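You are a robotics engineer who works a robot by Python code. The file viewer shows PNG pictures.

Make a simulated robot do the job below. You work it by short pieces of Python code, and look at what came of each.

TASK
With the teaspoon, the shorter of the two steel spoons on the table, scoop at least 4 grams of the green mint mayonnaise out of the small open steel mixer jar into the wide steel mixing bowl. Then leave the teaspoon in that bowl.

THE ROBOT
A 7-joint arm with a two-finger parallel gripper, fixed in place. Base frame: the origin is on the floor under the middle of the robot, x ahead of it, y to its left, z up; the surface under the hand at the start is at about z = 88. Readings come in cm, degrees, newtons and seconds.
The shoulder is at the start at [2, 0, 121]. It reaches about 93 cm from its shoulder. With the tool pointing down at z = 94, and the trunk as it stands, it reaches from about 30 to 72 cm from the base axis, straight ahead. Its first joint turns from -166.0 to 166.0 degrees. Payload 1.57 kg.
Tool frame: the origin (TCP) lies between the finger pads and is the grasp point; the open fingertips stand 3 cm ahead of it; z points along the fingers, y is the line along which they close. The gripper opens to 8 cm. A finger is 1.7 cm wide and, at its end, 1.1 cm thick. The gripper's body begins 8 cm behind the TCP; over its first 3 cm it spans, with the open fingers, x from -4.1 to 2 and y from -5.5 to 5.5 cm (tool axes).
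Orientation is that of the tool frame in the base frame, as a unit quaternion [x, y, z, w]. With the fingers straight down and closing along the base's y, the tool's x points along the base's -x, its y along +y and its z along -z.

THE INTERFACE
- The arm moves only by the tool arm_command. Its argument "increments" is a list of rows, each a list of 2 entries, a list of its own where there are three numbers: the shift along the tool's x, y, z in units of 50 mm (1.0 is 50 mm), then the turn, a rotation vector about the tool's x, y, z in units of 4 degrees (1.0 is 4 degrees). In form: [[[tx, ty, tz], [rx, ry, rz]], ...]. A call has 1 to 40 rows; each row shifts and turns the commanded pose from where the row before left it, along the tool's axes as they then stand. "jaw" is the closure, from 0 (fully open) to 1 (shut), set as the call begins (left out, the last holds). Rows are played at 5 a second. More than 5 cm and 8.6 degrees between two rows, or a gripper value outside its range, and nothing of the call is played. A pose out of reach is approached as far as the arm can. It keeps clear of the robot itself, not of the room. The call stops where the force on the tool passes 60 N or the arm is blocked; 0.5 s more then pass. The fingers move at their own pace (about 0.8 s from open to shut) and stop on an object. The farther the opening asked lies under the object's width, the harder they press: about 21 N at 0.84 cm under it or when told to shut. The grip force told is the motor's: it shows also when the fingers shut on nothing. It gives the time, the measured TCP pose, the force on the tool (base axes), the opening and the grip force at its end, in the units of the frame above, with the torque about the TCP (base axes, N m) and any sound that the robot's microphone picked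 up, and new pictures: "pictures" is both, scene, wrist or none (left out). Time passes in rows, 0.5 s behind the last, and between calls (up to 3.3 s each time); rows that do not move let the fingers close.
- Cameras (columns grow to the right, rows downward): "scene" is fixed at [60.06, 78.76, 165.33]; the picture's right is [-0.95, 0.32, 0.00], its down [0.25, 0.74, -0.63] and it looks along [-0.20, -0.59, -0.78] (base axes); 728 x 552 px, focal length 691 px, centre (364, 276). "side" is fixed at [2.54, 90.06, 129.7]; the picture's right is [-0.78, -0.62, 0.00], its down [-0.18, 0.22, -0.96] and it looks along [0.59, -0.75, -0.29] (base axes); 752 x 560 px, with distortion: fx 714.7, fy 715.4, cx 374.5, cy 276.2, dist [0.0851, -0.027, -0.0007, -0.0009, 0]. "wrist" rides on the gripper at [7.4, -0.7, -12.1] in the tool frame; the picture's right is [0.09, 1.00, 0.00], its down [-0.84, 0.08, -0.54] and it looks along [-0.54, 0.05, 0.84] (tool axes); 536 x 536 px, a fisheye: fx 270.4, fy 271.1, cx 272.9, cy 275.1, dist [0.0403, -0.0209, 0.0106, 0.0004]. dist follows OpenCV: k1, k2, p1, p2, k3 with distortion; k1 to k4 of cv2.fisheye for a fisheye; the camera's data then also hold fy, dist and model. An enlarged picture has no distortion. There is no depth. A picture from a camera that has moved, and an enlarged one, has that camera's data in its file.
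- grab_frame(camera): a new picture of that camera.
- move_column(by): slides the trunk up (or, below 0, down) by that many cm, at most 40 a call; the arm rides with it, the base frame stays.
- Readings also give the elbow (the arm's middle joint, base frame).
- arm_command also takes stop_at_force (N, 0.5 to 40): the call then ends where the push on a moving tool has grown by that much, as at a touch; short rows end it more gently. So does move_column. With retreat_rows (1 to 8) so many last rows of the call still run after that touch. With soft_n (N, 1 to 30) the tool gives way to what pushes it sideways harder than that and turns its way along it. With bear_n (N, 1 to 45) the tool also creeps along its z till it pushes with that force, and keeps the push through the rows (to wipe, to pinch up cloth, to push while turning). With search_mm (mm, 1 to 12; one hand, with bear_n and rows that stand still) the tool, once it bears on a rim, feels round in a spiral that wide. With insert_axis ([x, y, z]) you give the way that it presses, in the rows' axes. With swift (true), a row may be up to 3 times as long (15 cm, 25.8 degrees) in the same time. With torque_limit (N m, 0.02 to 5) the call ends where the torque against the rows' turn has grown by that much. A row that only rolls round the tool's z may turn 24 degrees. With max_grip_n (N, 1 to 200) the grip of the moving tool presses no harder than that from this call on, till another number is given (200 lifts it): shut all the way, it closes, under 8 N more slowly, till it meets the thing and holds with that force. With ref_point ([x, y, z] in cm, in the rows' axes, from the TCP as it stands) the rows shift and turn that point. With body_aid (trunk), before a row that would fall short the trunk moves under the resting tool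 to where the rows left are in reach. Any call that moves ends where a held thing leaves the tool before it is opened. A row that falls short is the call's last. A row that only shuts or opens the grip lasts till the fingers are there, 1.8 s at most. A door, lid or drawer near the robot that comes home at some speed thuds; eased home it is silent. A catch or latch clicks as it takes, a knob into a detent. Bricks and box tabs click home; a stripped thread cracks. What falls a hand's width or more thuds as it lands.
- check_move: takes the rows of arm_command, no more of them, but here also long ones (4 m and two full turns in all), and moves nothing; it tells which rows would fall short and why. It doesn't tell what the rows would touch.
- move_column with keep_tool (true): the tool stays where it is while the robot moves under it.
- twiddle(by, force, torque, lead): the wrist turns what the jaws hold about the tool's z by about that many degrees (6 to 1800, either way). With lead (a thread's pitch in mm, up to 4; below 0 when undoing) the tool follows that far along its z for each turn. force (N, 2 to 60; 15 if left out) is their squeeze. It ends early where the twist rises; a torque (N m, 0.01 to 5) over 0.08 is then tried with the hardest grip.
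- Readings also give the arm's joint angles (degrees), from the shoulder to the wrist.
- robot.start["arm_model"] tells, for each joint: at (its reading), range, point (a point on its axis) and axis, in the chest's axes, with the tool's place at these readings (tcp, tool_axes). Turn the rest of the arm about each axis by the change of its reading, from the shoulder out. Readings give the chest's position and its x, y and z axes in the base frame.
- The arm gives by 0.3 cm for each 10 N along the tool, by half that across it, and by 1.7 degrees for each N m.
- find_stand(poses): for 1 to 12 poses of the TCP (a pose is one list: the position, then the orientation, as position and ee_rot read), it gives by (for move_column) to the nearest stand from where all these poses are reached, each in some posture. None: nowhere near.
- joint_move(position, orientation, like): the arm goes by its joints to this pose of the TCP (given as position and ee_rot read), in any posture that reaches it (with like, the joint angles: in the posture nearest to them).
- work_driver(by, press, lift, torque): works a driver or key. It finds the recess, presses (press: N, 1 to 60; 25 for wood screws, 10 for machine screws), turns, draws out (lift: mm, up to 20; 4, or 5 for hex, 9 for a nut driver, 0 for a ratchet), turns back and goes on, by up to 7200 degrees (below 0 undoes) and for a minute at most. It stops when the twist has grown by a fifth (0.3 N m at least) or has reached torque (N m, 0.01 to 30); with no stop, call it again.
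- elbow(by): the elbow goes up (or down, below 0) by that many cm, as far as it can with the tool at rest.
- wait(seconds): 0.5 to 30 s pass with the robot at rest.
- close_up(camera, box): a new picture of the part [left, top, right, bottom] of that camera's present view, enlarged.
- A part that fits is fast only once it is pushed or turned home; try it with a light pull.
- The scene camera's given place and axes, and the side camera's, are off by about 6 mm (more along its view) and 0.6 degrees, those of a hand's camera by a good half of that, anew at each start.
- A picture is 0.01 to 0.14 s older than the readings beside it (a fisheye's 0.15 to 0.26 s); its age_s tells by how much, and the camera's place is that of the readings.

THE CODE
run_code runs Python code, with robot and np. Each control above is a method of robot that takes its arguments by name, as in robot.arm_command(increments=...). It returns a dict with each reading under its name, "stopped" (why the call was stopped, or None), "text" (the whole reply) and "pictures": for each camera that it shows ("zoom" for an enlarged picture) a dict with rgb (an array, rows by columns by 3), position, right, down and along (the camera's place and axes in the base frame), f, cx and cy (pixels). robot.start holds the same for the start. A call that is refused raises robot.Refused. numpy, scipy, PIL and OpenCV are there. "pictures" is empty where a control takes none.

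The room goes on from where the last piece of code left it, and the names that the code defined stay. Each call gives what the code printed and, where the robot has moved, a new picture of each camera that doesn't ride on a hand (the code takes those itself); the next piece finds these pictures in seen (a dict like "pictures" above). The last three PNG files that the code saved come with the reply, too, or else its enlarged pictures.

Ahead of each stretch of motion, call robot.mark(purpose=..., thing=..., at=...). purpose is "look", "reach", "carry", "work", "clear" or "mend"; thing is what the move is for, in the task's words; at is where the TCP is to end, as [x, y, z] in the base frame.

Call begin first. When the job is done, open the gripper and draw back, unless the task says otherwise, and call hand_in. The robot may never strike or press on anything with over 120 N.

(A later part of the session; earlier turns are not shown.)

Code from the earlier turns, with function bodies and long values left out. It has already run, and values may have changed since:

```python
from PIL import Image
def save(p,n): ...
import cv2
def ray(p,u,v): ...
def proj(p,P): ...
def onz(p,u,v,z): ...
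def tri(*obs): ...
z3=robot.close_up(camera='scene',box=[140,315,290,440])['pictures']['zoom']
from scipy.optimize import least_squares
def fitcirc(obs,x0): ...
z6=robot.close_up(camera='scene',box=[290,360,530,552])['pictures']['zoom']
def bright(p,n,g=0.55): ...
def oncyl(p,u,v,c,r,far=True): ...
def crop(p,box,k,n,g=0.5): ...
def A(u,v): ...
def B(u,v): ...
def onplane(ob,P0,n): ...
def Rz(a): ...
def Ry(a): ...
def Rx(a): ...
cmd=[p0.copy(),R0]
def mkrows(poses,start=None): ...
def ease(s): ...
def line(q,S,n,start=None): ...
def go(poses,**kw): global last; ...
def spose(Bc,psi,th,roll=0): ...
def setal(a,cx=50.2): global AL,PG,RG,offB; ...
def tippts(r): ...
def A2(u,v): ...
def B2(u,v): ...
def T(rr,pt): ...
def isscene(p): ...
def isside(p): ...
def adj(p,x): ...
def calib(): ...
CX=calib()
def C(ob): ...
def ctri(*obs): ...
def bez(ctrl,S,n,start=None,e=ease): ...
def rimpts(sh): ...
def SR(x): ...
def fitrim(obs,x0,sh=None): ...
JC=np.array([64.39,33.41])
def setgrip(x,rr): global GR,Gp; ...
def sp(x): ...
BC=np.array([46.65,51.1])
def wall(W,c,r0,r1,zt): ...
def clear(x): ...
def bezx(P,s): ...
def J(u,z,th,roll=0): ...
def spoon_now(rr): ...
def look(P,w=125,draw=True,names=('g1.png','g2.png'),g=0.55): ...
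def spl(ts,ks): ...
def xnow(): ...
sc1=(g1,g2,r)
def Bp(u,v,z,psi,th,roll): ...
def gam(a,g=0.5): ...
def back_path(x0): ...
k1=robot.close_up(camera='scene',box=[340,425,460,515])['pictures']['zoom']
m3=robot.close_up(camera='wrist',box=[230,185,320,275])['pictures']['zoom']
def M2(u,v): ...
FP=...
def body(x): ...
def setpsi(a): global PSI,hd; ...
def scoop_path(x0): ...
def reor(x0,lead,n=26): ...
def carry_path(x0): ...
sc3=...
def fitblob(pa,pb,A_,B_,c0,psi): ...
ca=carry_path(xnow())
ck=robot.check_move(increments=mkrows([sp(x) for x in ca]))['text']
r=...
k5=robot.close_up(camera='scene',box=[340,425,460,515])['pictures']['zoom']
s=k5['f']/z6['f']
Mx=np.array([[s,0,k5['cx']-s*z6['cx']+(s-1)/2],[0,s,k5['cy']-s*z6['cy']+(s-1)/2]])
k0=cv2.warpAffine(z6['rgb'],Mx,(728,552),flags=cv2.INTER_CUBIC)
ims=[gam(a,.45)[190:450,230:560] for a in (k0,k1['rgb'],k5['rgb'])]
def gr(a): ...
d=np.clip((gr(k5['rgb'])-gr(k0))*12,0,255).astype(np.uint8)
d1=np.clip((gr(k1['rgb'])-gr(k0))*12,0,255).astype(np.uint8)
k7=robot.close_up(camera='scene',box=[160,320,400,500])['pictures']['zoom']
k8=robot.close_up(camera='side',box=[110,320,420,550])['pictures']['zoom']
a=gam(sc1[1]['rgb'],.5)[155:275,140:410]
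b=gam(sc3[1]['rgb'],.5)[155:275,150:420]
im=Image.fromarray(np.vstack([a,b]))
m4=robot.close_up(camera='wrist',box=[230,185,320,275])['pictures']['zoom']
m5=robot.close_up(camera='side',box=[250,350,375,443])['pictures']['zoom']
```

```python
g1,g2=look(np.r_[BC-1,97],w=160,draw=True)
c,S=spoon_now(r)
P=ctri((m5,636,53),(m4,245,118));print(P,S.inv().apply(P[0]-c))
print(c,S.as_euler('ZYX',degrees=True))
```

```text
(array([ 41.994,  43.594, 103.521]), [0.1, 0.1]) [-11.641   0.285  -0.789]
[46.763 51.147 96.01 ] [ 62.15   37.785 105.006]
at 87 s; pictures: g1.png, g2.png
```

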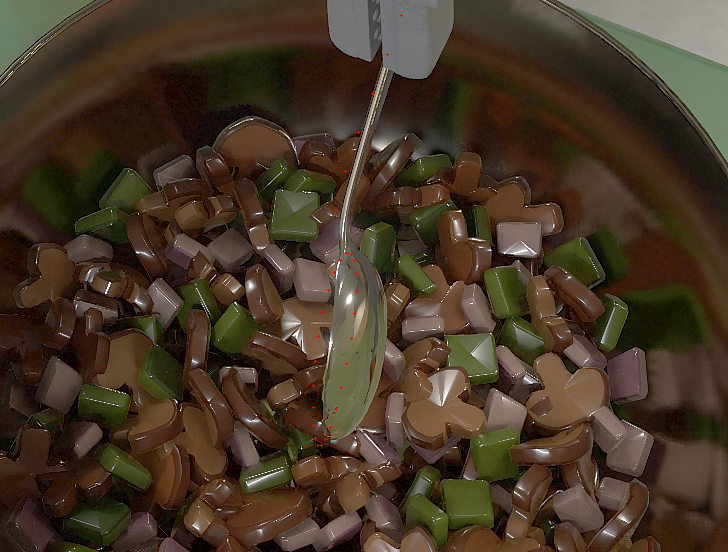

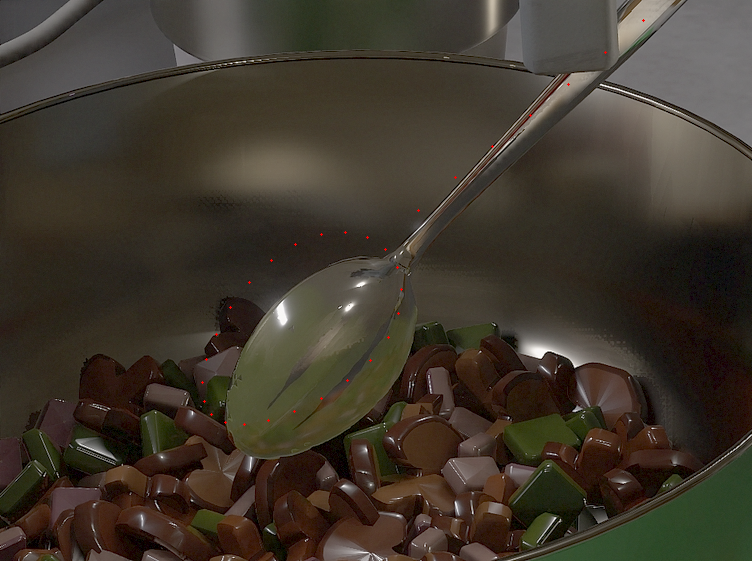

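```python
tip=ctri((g1,330,438),(g2,238,446));neck=ctri((g1,346,252),(g2,405,256))
for P in (tip,neck): print(P,S.inv().apply(P[0]-c))
def regrip(deg,piv=(0.6,0,2.8)):
    global Gp,GR
    Ss=GR.inv();cs=-Ss.apply(Gp);piv=np.array(piv)
    cs=piv+Ry(deg).apply(cs-piv);Ss=Ry(deg)*Ss
    GR=Ss.inv();Gp=-GR.apply(cs)
Gp0,GR0=Gp.copy(),GR
best=[]
for a in np.arange(-7,7.1,0.25):
    Gp,GR=Gp0.copy(),GR0;regrip(a);c,S=spoon_now(r)
    v=S.apply([14.03,0,0.7]);w=tip[0]-np.array([41.994,43.594,103.521]);best.append((np.linalg.norm(v-w),a))
print(min(best));Gp,GR=Gp0.copy(),GR0;regrip(min(best)[1]);c,S=spoon_now(r)
for P in (tip,neck): print(S.inv().apply(P[0]-c))
JC=JC+[0.07,0.02]
setpsi(54)
def back_path(x0,n=26):
    c=[x0,Bp(0,-0.5,101.8,62,37,55),np.r_[0.55*JC+0.45*BC,103,56,32,8],J(-1.1,101.8,42,3),J(-1.1,98.8,43,3)]
    return [bezx(c,ease(i/n)) for i in range(1,n+1)]
def dip_path(x0): return spl([0,6,11,16,21],[x0,J(-0.7,95.45,43,3),J(0.1,94.5,41.5,3),J(1.35,94.22,38.5,3),J(2.3,94.13,36,3)])
def up_path(x0): return spl([0,4,8,13],[x0,J(2.25,95.35,28,2),J(2.0,97.25,15,1),J(1.6,100.3,0)])
def carry_path(x0):
    return spl([0,5,12,18,26,33],[x0,np.r_[0.7*x0[:2]+0.3*BC,101.3,58,0,0],Bp(0.7,-3.5,101.3,66,3,2),Bp(0.3,-0.8,99.2,67,20,27),Bp(0,0,96.8,65,35,74),Bp(0,0,95.8,62,40,105)])
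bk=back_path(xnow());dip=dip_path(bk[-1]);up=up_path(dip[-1]);ca=carry_path(up[-1])
for pth in (bk,dip,up,ca): print(np.min([clear(x) for x in pth],0),np.min([body(x) for x in pth],0))
rows=np.array(mkrows([sp(x) for x in bk+dip+up+ca]));print(np.linalg.norm(rows,axis=2).max(0)*[5,4])
ck=robot.check_move(increments=mkrows([sp(x) for x in bk[1::2]+dip[2::3]+up[::3]+ca[2::3]]))['text'];print(ck)
if ck.startswith('every') and min(best)[0]<0.4:
    robot.mark(purpose='carry',thing='teaspoon',at=sp(bk[-1])[0].tolist())
    r=go([sp(x) for x in bk])
    g1,g2=look(bk[-1][:3]+[-1,-1,1.5],w=140)
    g3=robot.close_up(camera='wrist',box=[230,185,320,275])['pictures']['zoom'];bright(g3,'g3.png',0.6)
```

```text
(array([47.22 , 52.395, 93.935]), [0.03, 0.03]) [ 2.312 -0.851  0.043]
(array([45.799, 49.313, 97.111]), [0.11, 0.11]) [-2.312 -0.385  0.107]
(np.float64(0.13005047125851077), np.float64(4.75))
[2.366 0.014 0.042]
[-2.281  0.104  0.107]
[ 2.83   4.412  5.908 93.542  5.947  2.548  9.733] [12.7 13.3]
[ 0.849  1.568  0.529 92.461  5.158 11.355  8.189] [6.5 9.3]
[ 0.711  1.572  0.538 92.599  5.206 11.401  8.236] [2.6 9.2]
[ 3.167  3.088  2.126 93.955  6.627  1.998  2.673] [2.7 9.6]
[2.172 8.207]
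every row is in reach
t: 92.8
position: [57.26, 27.94, 104.85]
ee_rot: [0.697, -0.452, 0.462, -0.311]
force: [-0.4, 0.7, -0.4]
wrist_torque: [-0.02, 0.04, 0.01]
gripper_width: 0.15
grip_force: 21.3
joint angles: [-35.1, 45.9, 4.6, 111.9, -133.3, 53.1, 46.9]
elbow: [24.92, 16.36, 143.67]
joints allow a turn about the tool's z of: [180.0, -290.0]
trunk travel left (down, up): [-39.0, 9.0]
chest position: [0.07, -0.04, 120.96]
chest axes: [[1.0, 0.0, -0.0001], [0.0, 1.0, 0.0], [0.0001, 0.0, 1.0]]
err [ 0.078 -0.14  -0.074] [ 0.529 -0.021 -0.038]
at 93 s; pictures: scene, side, g1.png, g2.png, g3.png
```

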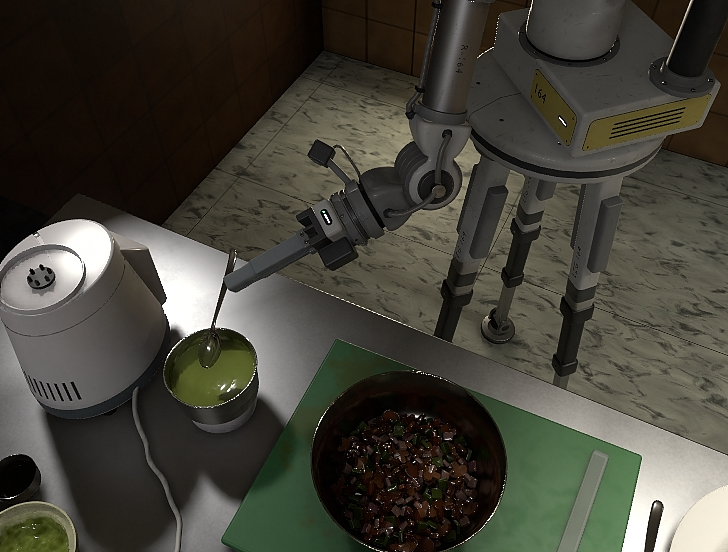

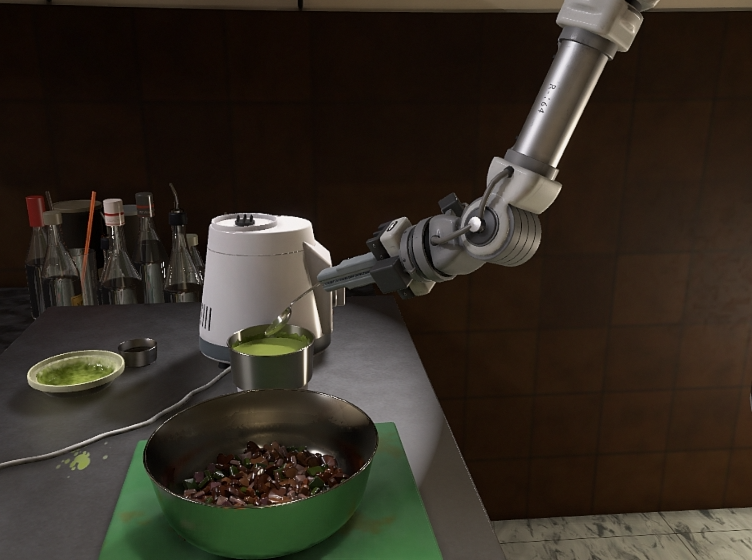

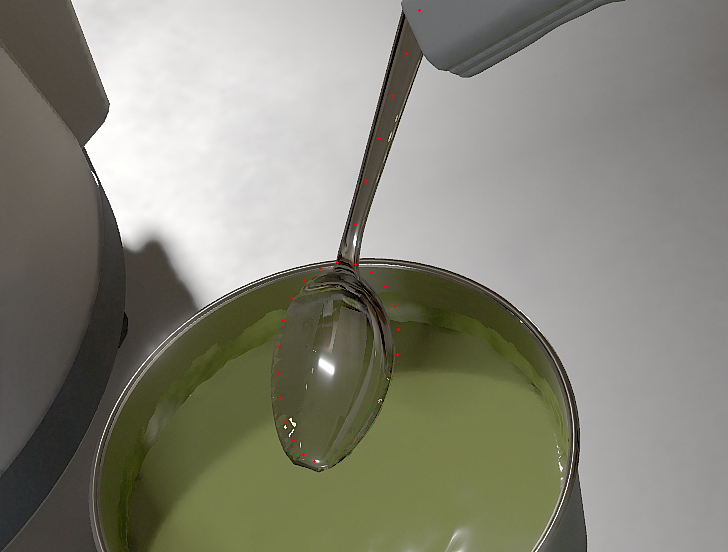

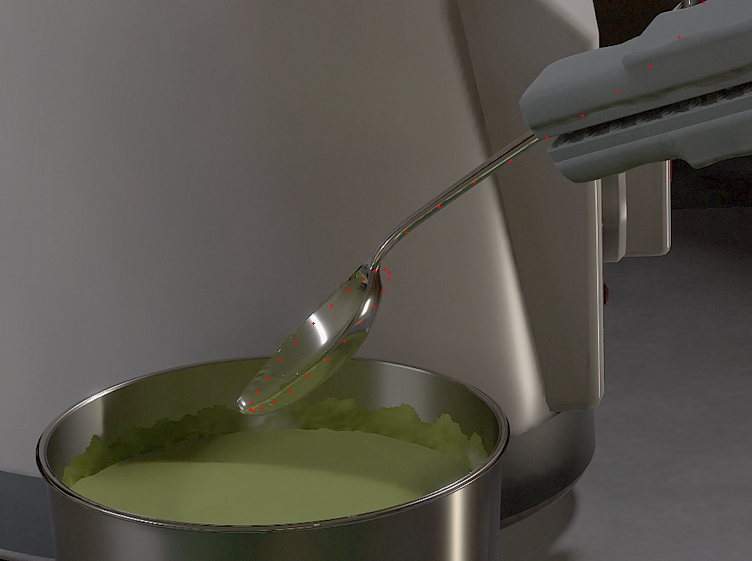

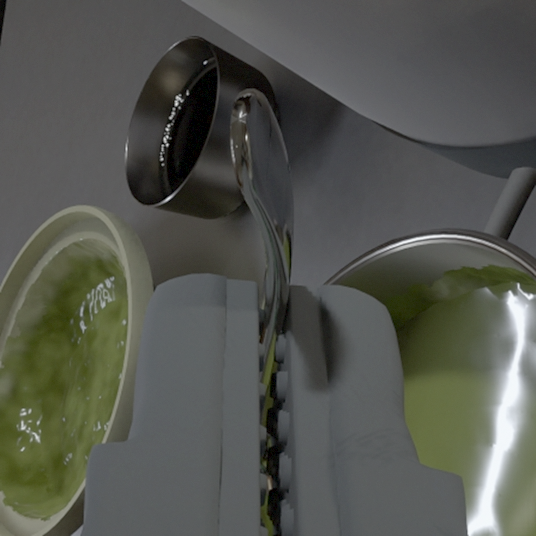

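```python
def dip_path(x0): return spl([0,6,11,16,21],[x0,J(-0.8,95.45,43,3),J(0.0,94.5,41.5,3),J(1.25,94.22,38.5,3),J(2.2,94.13,36,3)])
def up_path(x0): return spl([0,4,8,13],[x0,J(2.2,95.35,28,2),J(1.95,97.25,15,1),J(1.6,100.3,0)])
dip=dip_path(xnow());up=up_path(dip[-1])
robot.mark(purpose='work',thing='green mint mayonnaise in the mixer jar',at=sp(up[-1])[0].tolist())
r=go([sp(x) for x in dip],stop_at_force=3.0)
d1,d2=look(np.r_[JC-1,96.5],w=135,names=('d1.png','d2.png'))
if not r['stopped']:
    r=go([sp(x) for x in up])
    g1,g2=look(np.r_[JC,98.5],w=122,draw=False)
    g3=robot.close_up(camera='wrist',box=[230,185,320,275])['pictures']['zoom']
    Image.fromarray(np.hstack([gam(d1['rgb'],.55)[:536],gam(g3['rgb'],.6)])).save('g3.png')
    sc4=(g1,g2,r)
```

```text
t: 98.1
position: [58.83, 30.25, 99.25]
ee_rot: [0.665, -0.461, 0.464, -0.361]
force: [0.8, -0.8, -0.3]
wrist_torque: [-0.04, 0.02, -0.01]
gripper_width: 0.15
grip_force: 20.6
joint angles: [-34.9, 57.5, 5.6, 104.7, -139.3, 60.5, 56.4]
elbow: [28.2, 18.54, 137.6]
joints allow a turn about the tool's z of: [160.0, -310.0]
trunk travel left (down, up): [-39.0, 9.0]
chest position: [0.06, -0.04, 120.96]
chest axes: [[1.0, 0.0, 0.0], [0.0, 1.0, 0.0], [0.0, 0.0, 1.0]]
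err [ 0.107  0.049 -0.044] [ 0.369 -0.038  0.191]
t: 101.6
position: [57.65, 28.65, 99.56]
ee_rot: [-0.458, 0.47, -0.466, 0.594]
force: [0.6, -0.3, -0.3]
wrist_torque: [-0.02, 0.03, -0.05]
gripper_width: 0.15
grip_force: 21.0
joint angles: [-36.3, 70.6, 2.0, 102.5, -149.8, 93.1, 92.4]
elbow: [30.23, 21.0, 129.64]
joints allow a turn about the tool's z of: [90.0, -320.0]
trunk travel left (down, up): [-39.0, 9.0]
chest position: [0.06, -0.03, 120.97]
chest axes: [[1.0, 0.0, 0.0], [0.0, 1.0, -0.0001], [0.0, 0.0001, 1.0]]
err [0.077 0.102 0.016] [ 0.031 -0.049  0.   ]
at 102 s; pictures: scene, side, g1.png, g2.png, g3.png
```

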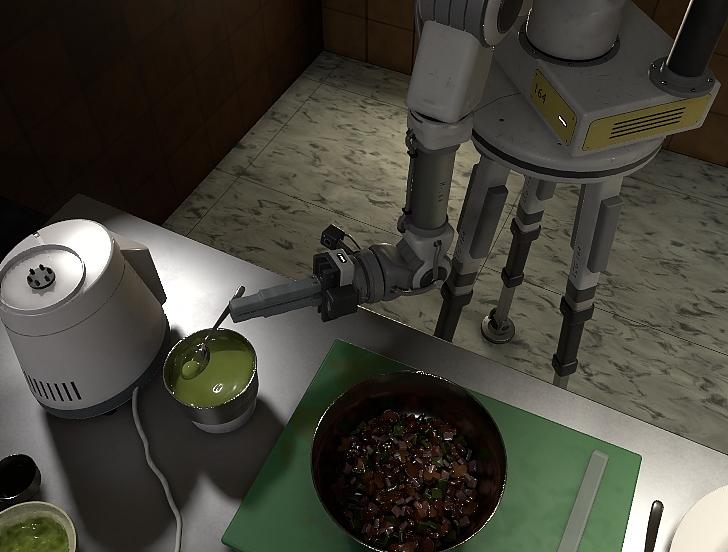

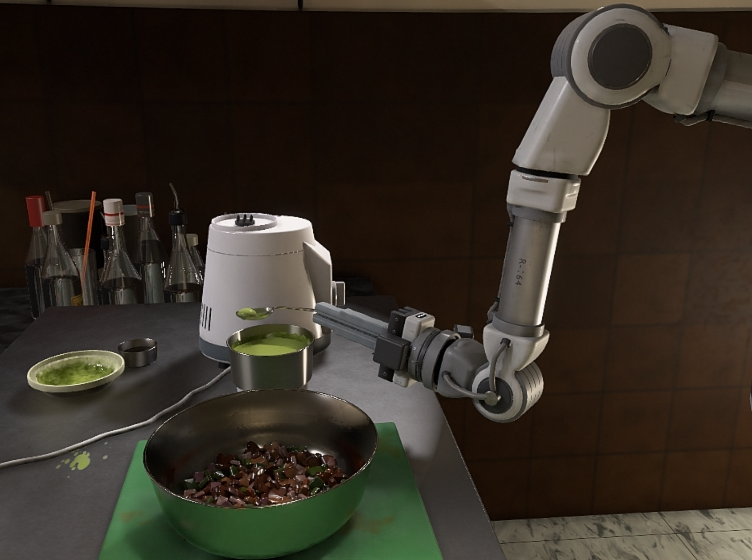

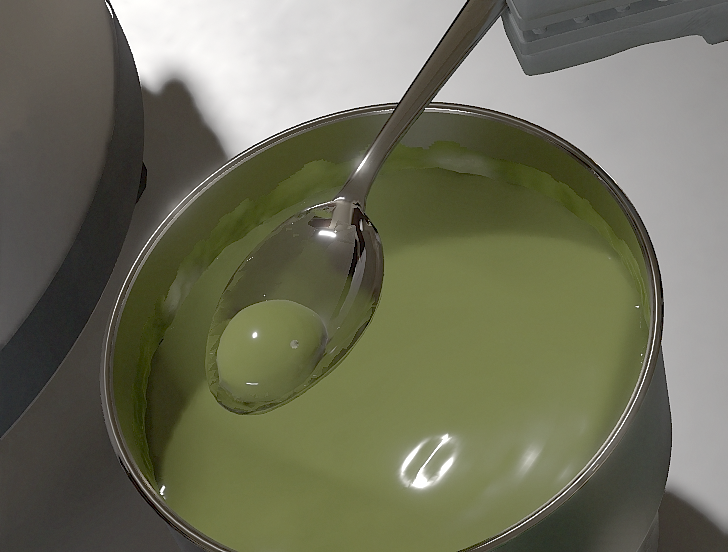

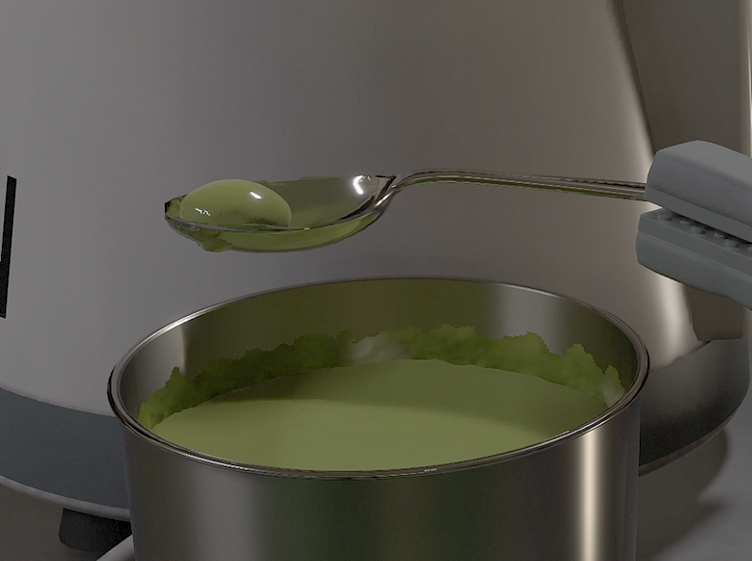

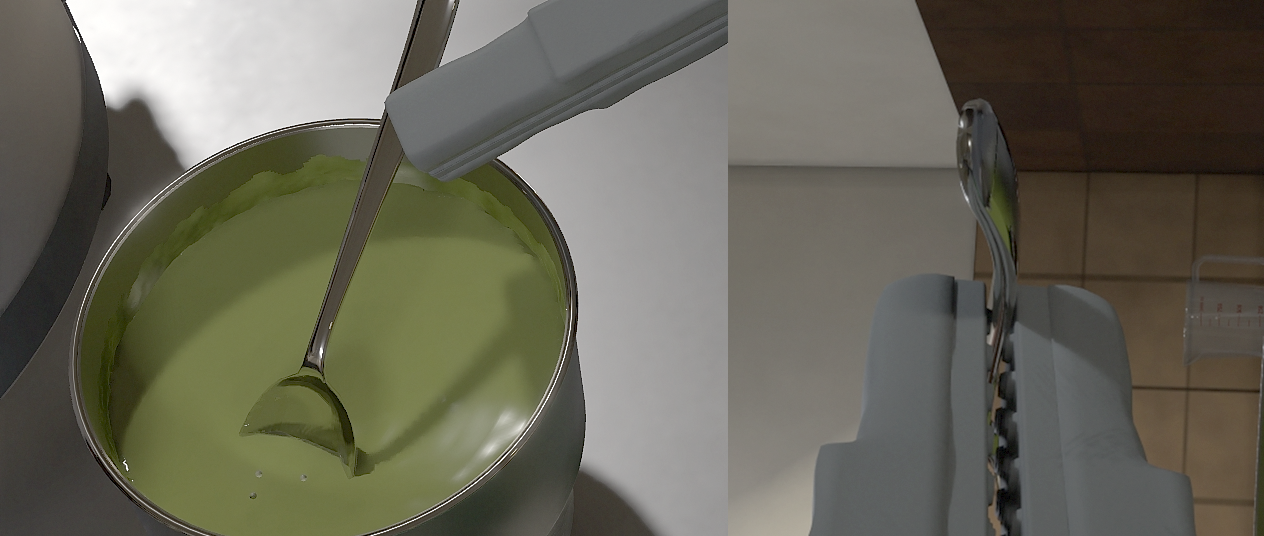

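```python
regrip(3.0)
def carry_path(x0):
    return spl([0,5,12,18,26,33],[x0,np.r_[0.7*x0[:2]+0.3*BC,101.3,56,0,0],Bp(1.0,-3.5,101.3,63,3,2),Bp(1.0,-0.8,99.2,64,20,27),Bp(1.0,0,96.8,63,35,74),Bp(1.0,0.2,95.8,62,40,105)])
ca=carry_path(xnow())
print(np.min([clear(x) for x in ca],0),np.min([body(x) for x in ca],0))
ck=robot.check_move(increments=mkrows([sp(x) for x in ca]))['text'];print(ck)
if ck.startswith('every'):
    robot.mark(purpose='carry',thing='green mint mayonnaise into the mixing bowl',at=sp(ca[-1])[0].tolist())
    r=go([sp(x) for x in ca])
    g1,g2=look(np.r_[BC-0.5,96.5],w=160,draw=True)
    g3=robot.close_up(camera='wrist',box=[230,185,320,275])['pictures']['zoom']
    k7=robot.close_up(camera='scene',box=[160,320,400,500])['pictures']['zoom']
    Image.fromarray(np.hstack([gam(k7['rgb'],.55)[:536],gam(g3['rgb'],.6)])).save('g3.png')
```

```text
[ 3.228  3.089  2.126 93.955  6.209  1.911  2.696] [2.7 9.6]
every row is in reach
t: 112.3
position: [44.42, 47.17, 104.23]
ee_rot: [-0.378, 0.925, 0.045, 0.018]
force: [1.0, -0.8, -1.1]
wrist_torque: [-0.02, 0.04, -0.01]
gripper_width: 0.15
grip_force: 21.0
joint angles: [-25.1, 59.1, 42.5, 67.3, -36.5, 62.3, 22.2]
elbow: [30.01, 15.77, 137.54]
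joints allow a turn about the tool's z of: [190.0, -200.0]
trunk travel left (down, up): [-39.0, 9.0]
chest position: [0.07, -0.04, 120.99]
chest axes: [[1.0, 0.0, -0.0002], [0.0, 1.0, 0.0], [0.0002, 0.0, 1.0]]
err [ 0.064  0.122 -0.034] [0.408 0.133 0.125]
at 113 s; pictures: scene, side, g1.png, g2.png, g3.png
```

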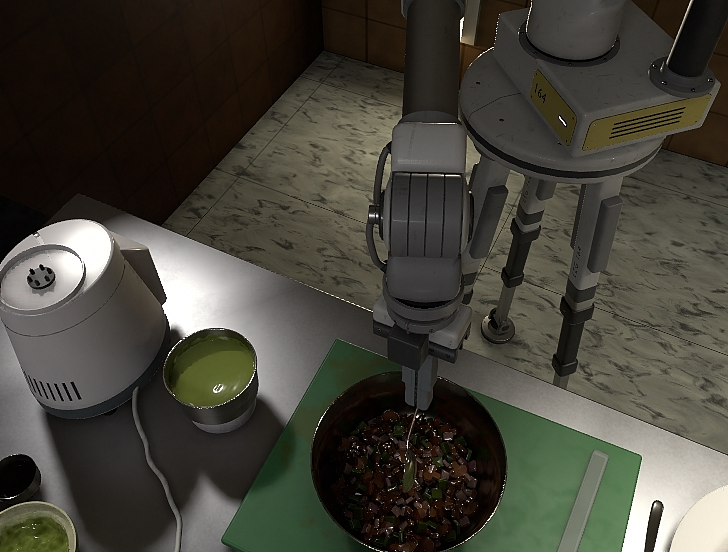

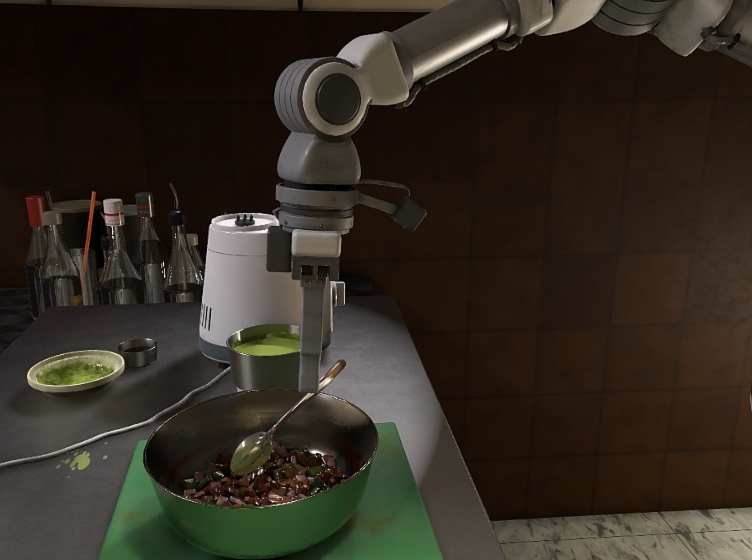

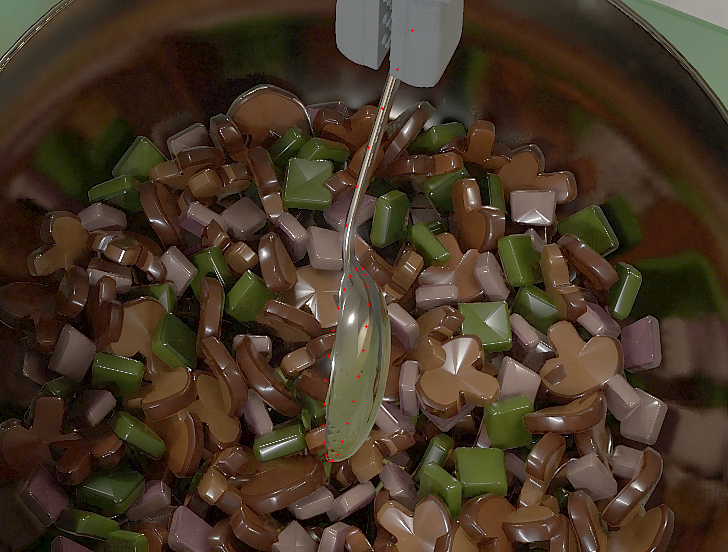

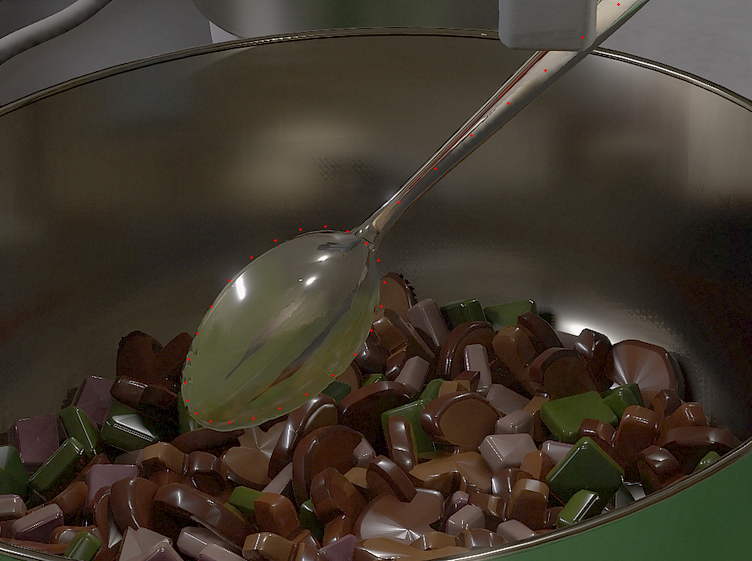

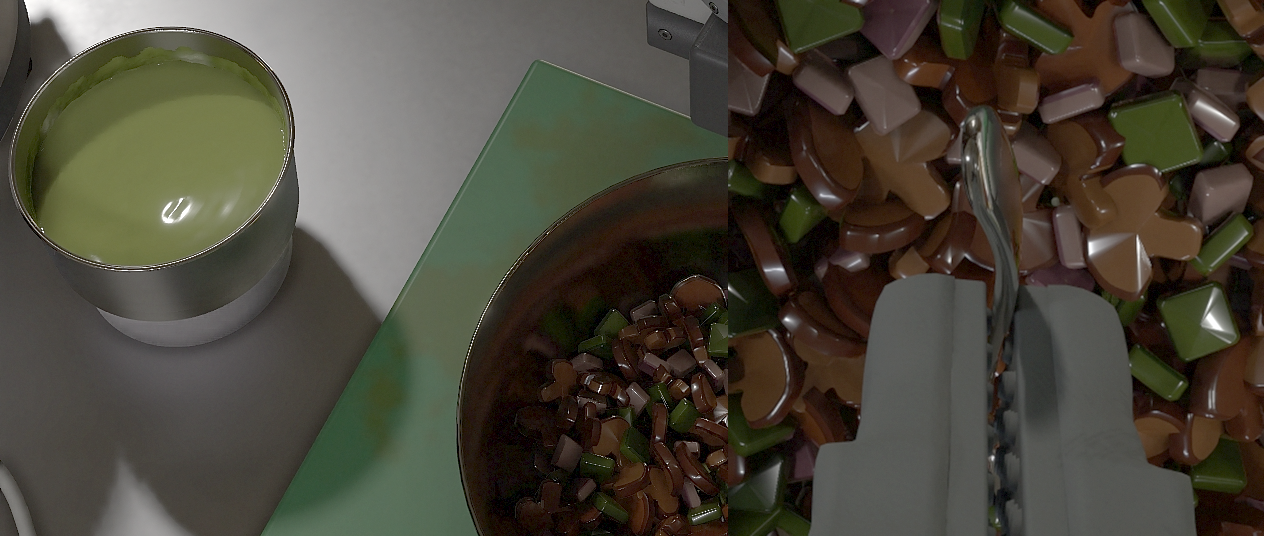

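```python
k9=robot.close_up(camera='scene',box=[340,425,460,515])['pictures']['zoom']
ims=[gam(a,.4)[230:540,190:560] for a in (k0,k1['rgb'],k5['rgb'],k9['rgb'])]
im=Image.fromarray(np.vstack([np.hstack(ims[:2]),np.hstack(ims[2:])]));im.resize((im.width*2,im.height*2),Image.LANCZOS).save('k1.png')
def L(u,z,th,roll,psi=60):
    return np.r_[BC+u*np.array([np.cos(np.radians(psi)),np.sin(np.radians(psi))]),z,psi,th,roll]
for xe in (L(3.2,92.7,8,75),L(3.2,92.7,10,70),L(3.4,92.5,6,78),L(3.2,92.7,12,65)):
    lay=[bezx([xnow(),L(3.2,95.3,25,88),xe],ease(i/14)) for i in range(1,15)]
    q,R=sp(xe);e=xe[:3]+SR(xe).apply([-11.75,0,-.7])
    print(np.min([clear(x) for x in lay],0)[3:],'end',np.hypot(*(e[:2]-BC)),e[2],'finger low',(q+R.apply(FP))[:,2].min(),R.apply([0,0,1]))
```

```text
[91.245 26.836  0.496  4.803] end 8.487838375302765 94.15587377111773 finger low 93.37569263327251 [ 0.581  0.365 -0.728]
[91.248 26.836  0.493  4.919] end 8.438740559987087 94.50458922540301 finger low 93.51446608601374 [ 0.617  0.32  -0.719]
[91.054 26.836  0.323  4.338] end 8.32903649262044 93.58346853322001 finger low 92.98344088701677 [ 0.563  0.402 -0.722]
[91.249 26.836  0.474  4.796] end 8.378793879294788 94.8535942399851 finger low 93.6591467642634 [ 0.653  0.278 -0.704]
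at 113 s; pictures: k1.png
```

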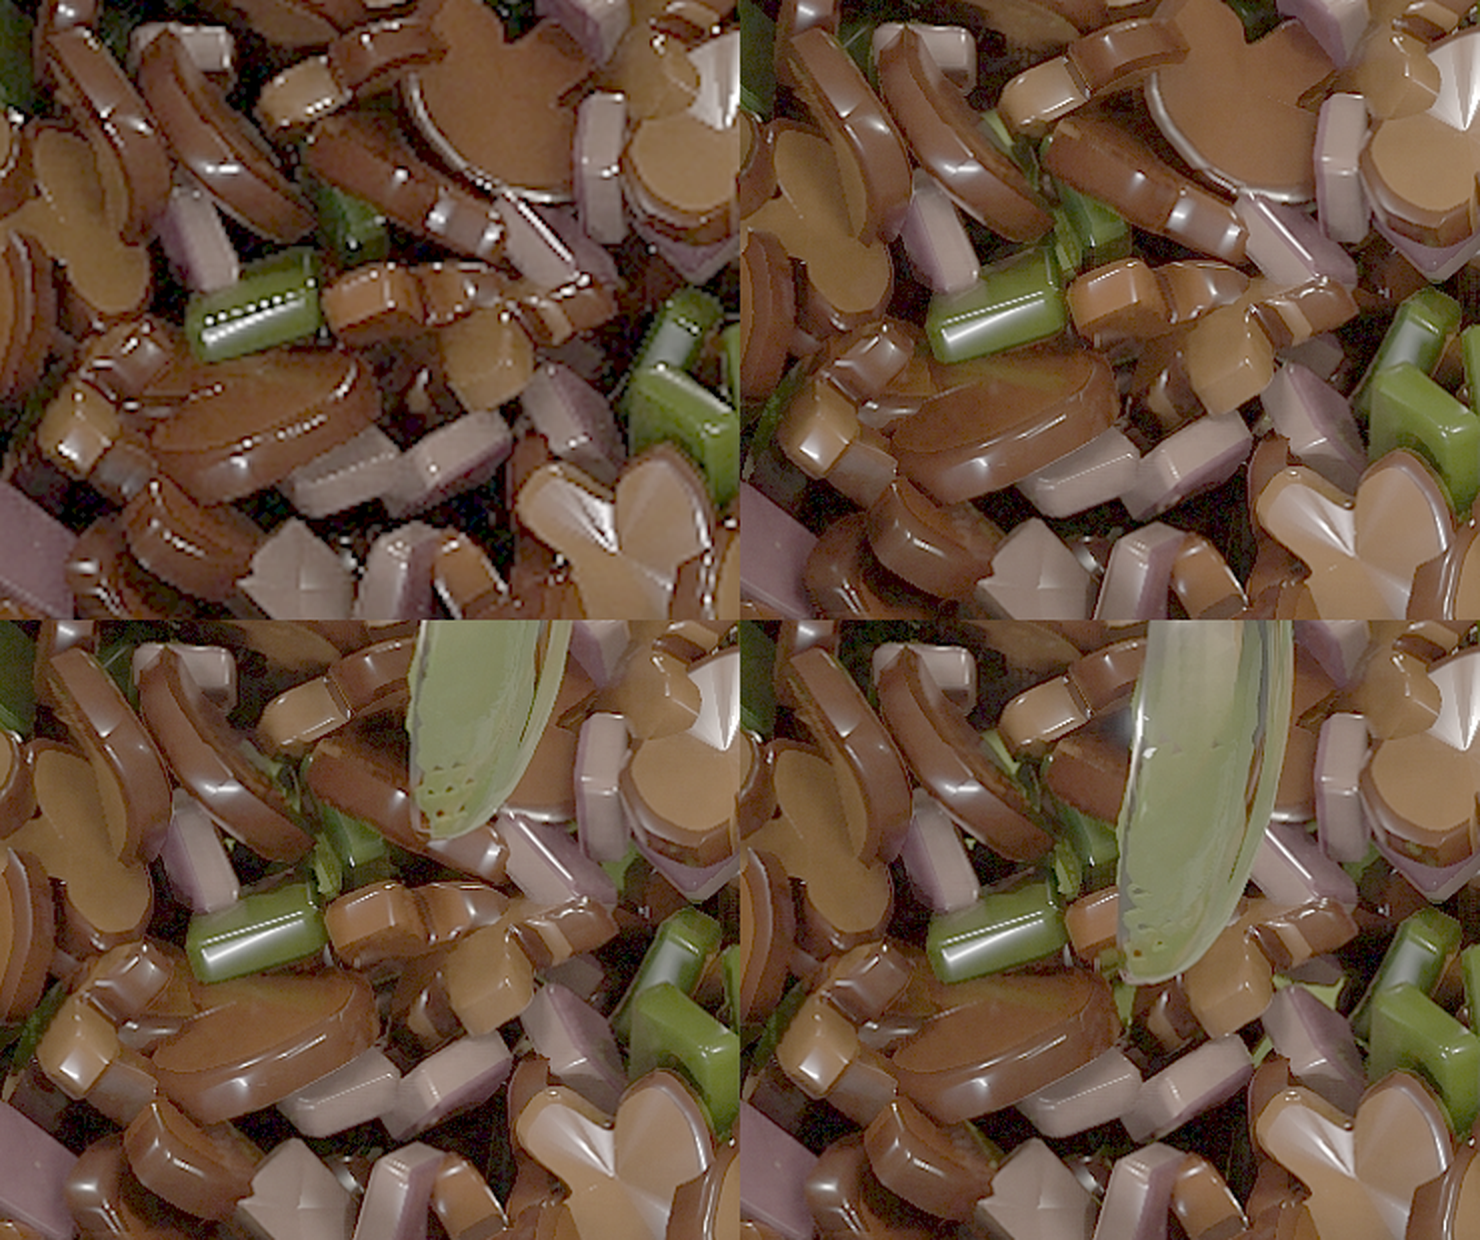

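```python
xe=L(3.5,92.75,8,74)
lay=[bezx([xnow(),L(3.6,95.3,25,88),xe],ease(i/15)) for i in range(1,16)]
print(np.min([clear(x) for x in lay],0)[3:])
ck=robot.check_move(increments=mkrows([sp(x) for x in lay]))['text'];print(ck)
if ck.startswith('every'):
    robot.mark(purpose='carry',thing='teaspoon into the mixing bowl',at=sp(xe)[0].tolist())
    r=go([sp(x) for x in lay],stop_at_force=3.0)
    g1,g2=look(np.r_[BC-0.5,94.0],w=220,draw=True)
    g3=robot.close_up(camera='wrist',box=[200,165,350,315])['pictures']['zoom'];bright(g3,'g3.png',0.6)
```

```text
[91.298 26.827  0.643  4.649]
every row is in reach
t: 117.6
position: [42.39, 46.86, 96.44]
ee_rot: [-0.447, 0.814, 0.019, 0.372]
force: [-0.4, -0.2, -0.6]
wrist_torque: [0.0, -0.01, 0.03]
gripper_width: 0.15
grip_force: 21.6
joint angles: [-47.4, 49.8, 9.7, 104.9, -128.7, 26.6, 117.1]
elbow: [21.64, 22.21, 141.49]
joints allow a turn about the tool's z of: [130.0, -340.0]
trunk travel left (down, up): [-39.0, 9.0]
chest position: [0.06, -0.04, 121.0]
chest axes: [[1.0, 0.0, 0.0], [0.0, 1.0, 0.0], [0.0, 0.0, 1.0]]
err [ 0.004  0.008 -0.019] [0.255 0.213 0.014]
at 118 s; pictures: scene, side, g1.png, g2.png, g3.png
```

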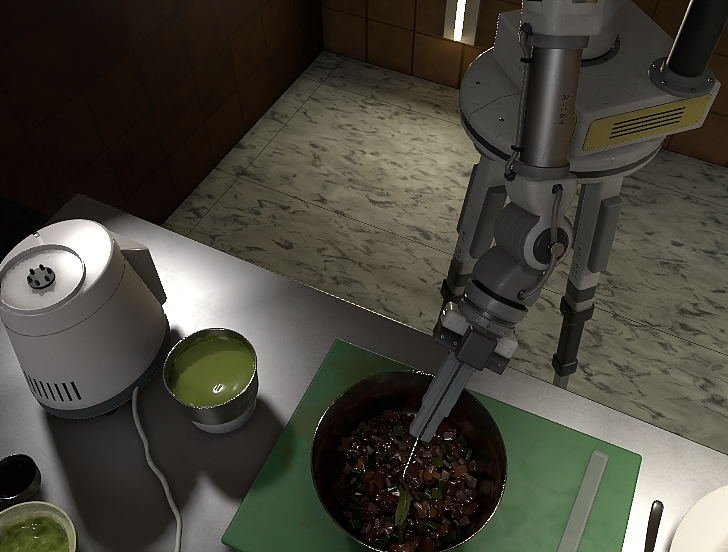

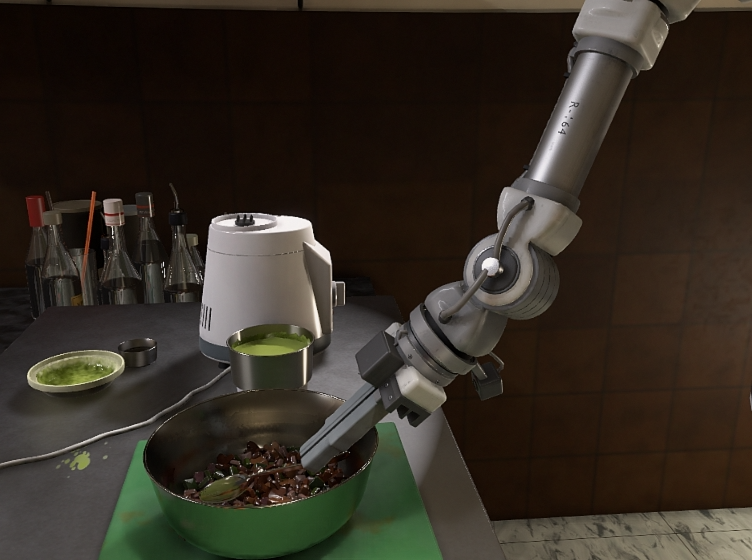

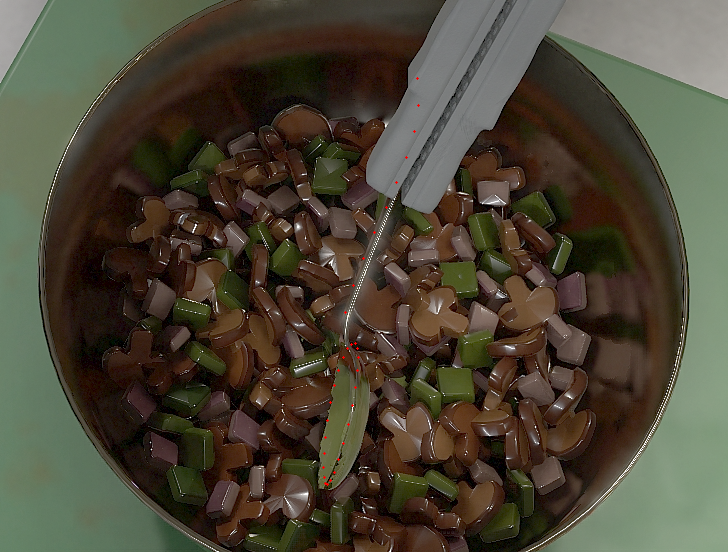

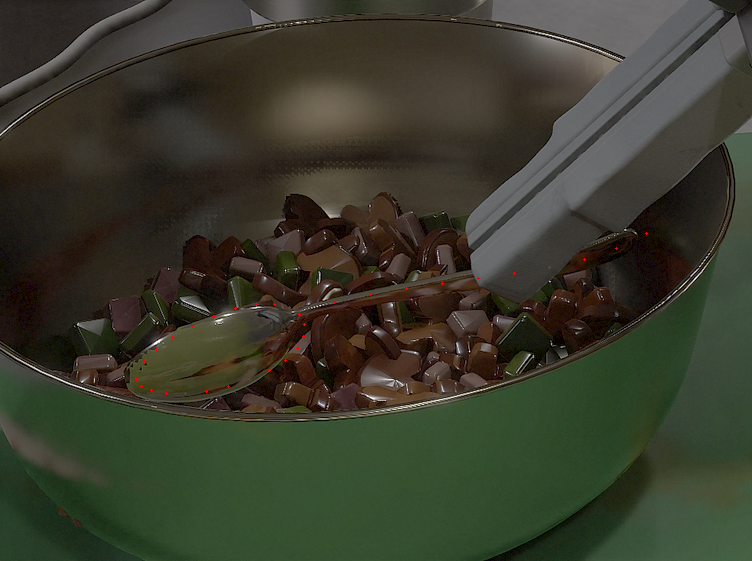

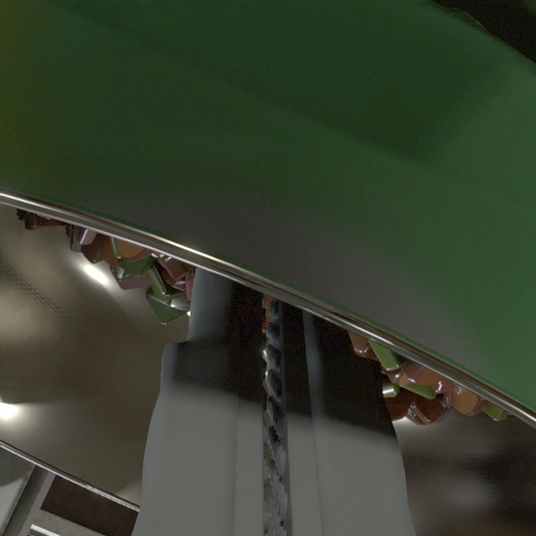

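```python
pe=cmd[0]+np.array([-7,-7,18.])
robot.mark(purpose='clear',thing='teaspoon',at=pe.tolist())
p1=cmd[0].copy()
pth=bez([p1+[-0.5,-0.5,9],pe],cmd[1],12)
r=go([(p1,cmd[1])]*4+pth,jaw=0.78)
g1,g2=look(np.r_[BC-0.5,94.0],w=230,draw=False)
g3=robot.close_up(camera='wrist',box=[180,90,360,270])['pictures']['zoom'];bright(g3,'g3.png',0.6)
```

```text
t: 122.0
position: [35.34, 39.83, 114.5]
ee_rot: [-0.448, 0.812, 0.015, 0.374]
force: [-0.4, -0.3, 0.0]
wrist_torque: [-0.01, 0.0, -0.01]
gripper_width: 1.76
grip_force: 0.0
joint angles: [-56.1, 16.0, 1.8, 124.3, -93.5, 18.5, 86.7]
elbow: [9.2, 10.85, 155.01]
joints allow a turn about the tool's z of: [80.0, -260.0]
trunk travel left (down, up): [-39.0, 9.0]
chest position: [-0.0, -0.06, 120.94]
chest axes: [[1.0, 0.0, 0.0], [0.0, 1.0, 0.0], [0.0, 0.0, 1.0]]
err [-0.046 -0.022  0.041] [-0.054 -0.266  0.036]
at 122 s; pictures: scene, side, g1.png, g2.png, g3.png
```

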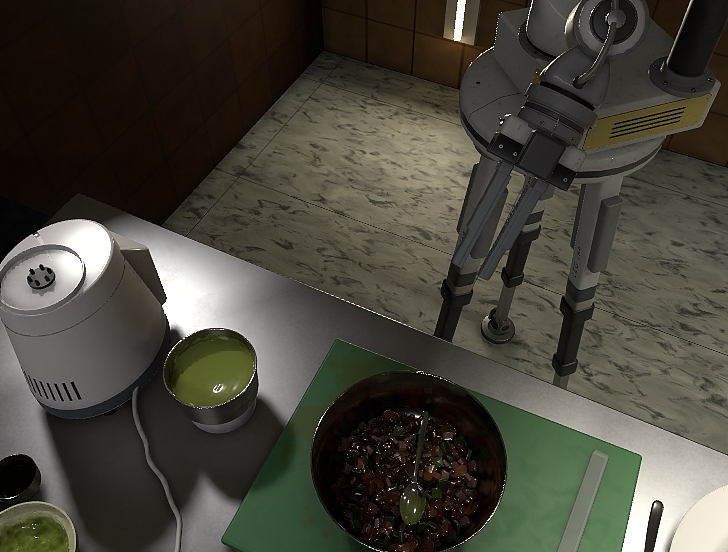

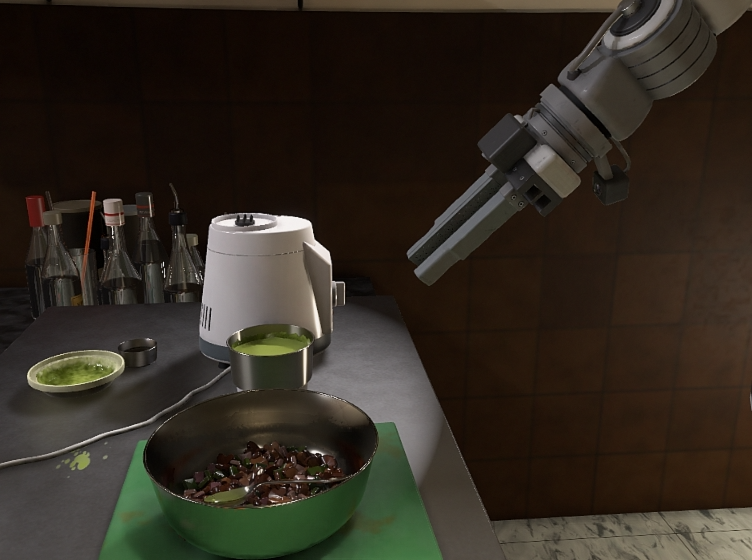

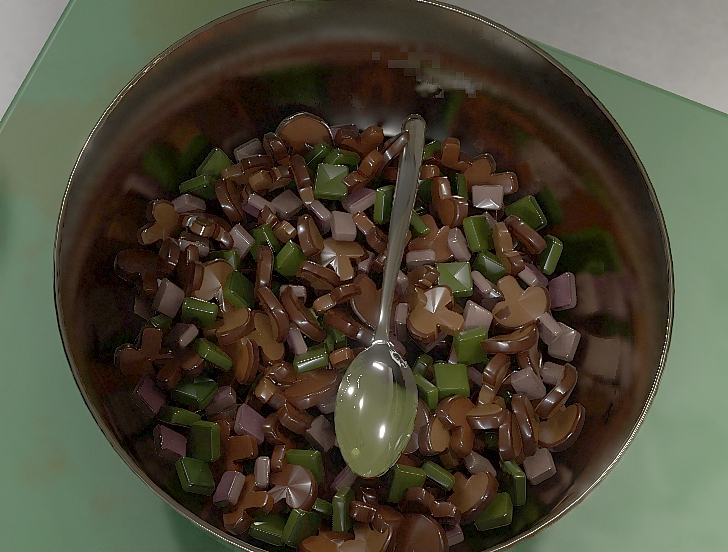

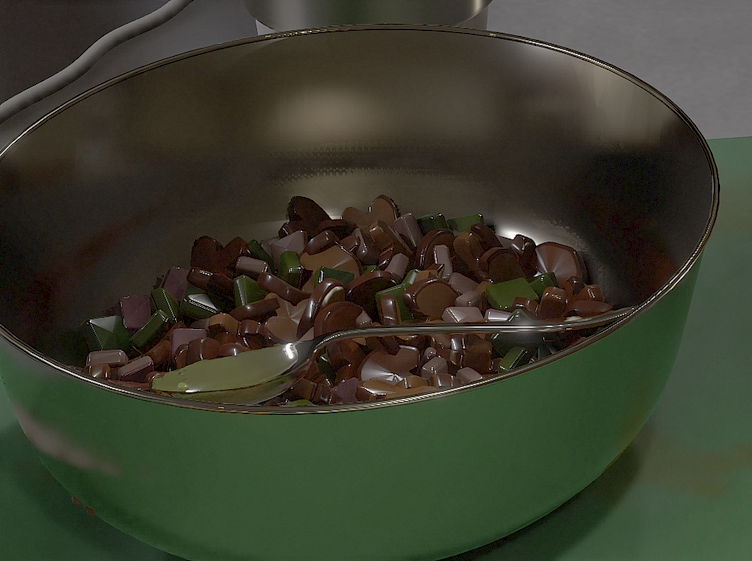

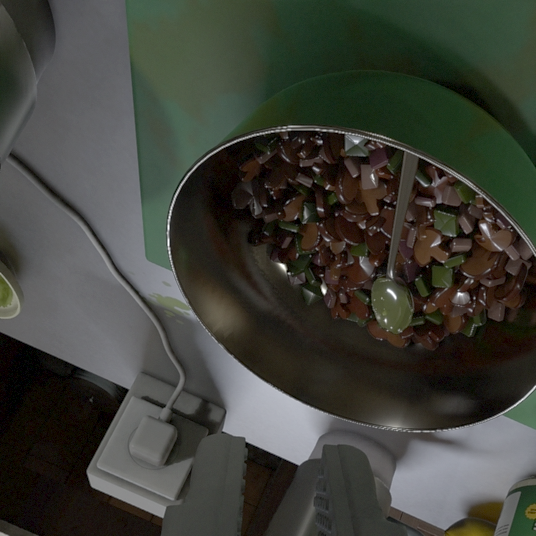

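```python
pe=cmd[0]+np.array([-1,-1,4.])
robot.mark(purpose='clear',thing='teaspoon',at=pe.tolist())
r=go(line(pe,cmd[1],5),jaw=0.0)
e1,e2=look(np.r_[BC-0.5,94.0],w=230,draw=False)
e3=robot.close_up(camera='scene',box=[140,315,290,440])['pictures']['zoom']
Image.fromarray(np.hstack([gam(z3['rgb'],.55),gam(e3['rgb'],.55)])).save('g3.png')
```

```text
t: 123.4
position: [34.36, 38.94, 118.5]
ee_rot: [-0.447, 0.812, 0.016, 0.375]
force: [-0.3, -0.4, -0.5]
wrist_torque: [-0.03, -0.02, 0.0]
gripper_width: 8.01
grip_force: 0.0
joint angles: [-54.7, 9.7, 4.0, 124.5, -75.9, 19.7, 68.6]
elbow: [7.44, 7.89, 155.88]
joints allow a turn about the tool's z of: [100.0, -240.0]
trunk travel left (down, up): [-39.0, 9.0]
chest position: [-0.01, -0.07, 120.94]
chest axes: [[1.0, 0.0, 0.0001], [0.0, 1.0, 0.0001], [-0.0001, -0.0001, 1.0]]
err [-0.026  0.088  0.041] [ 0.133 -0.306 -0.017]
at 124 s; pictures: scene, side, g1.png, g2.png, g3.png
```

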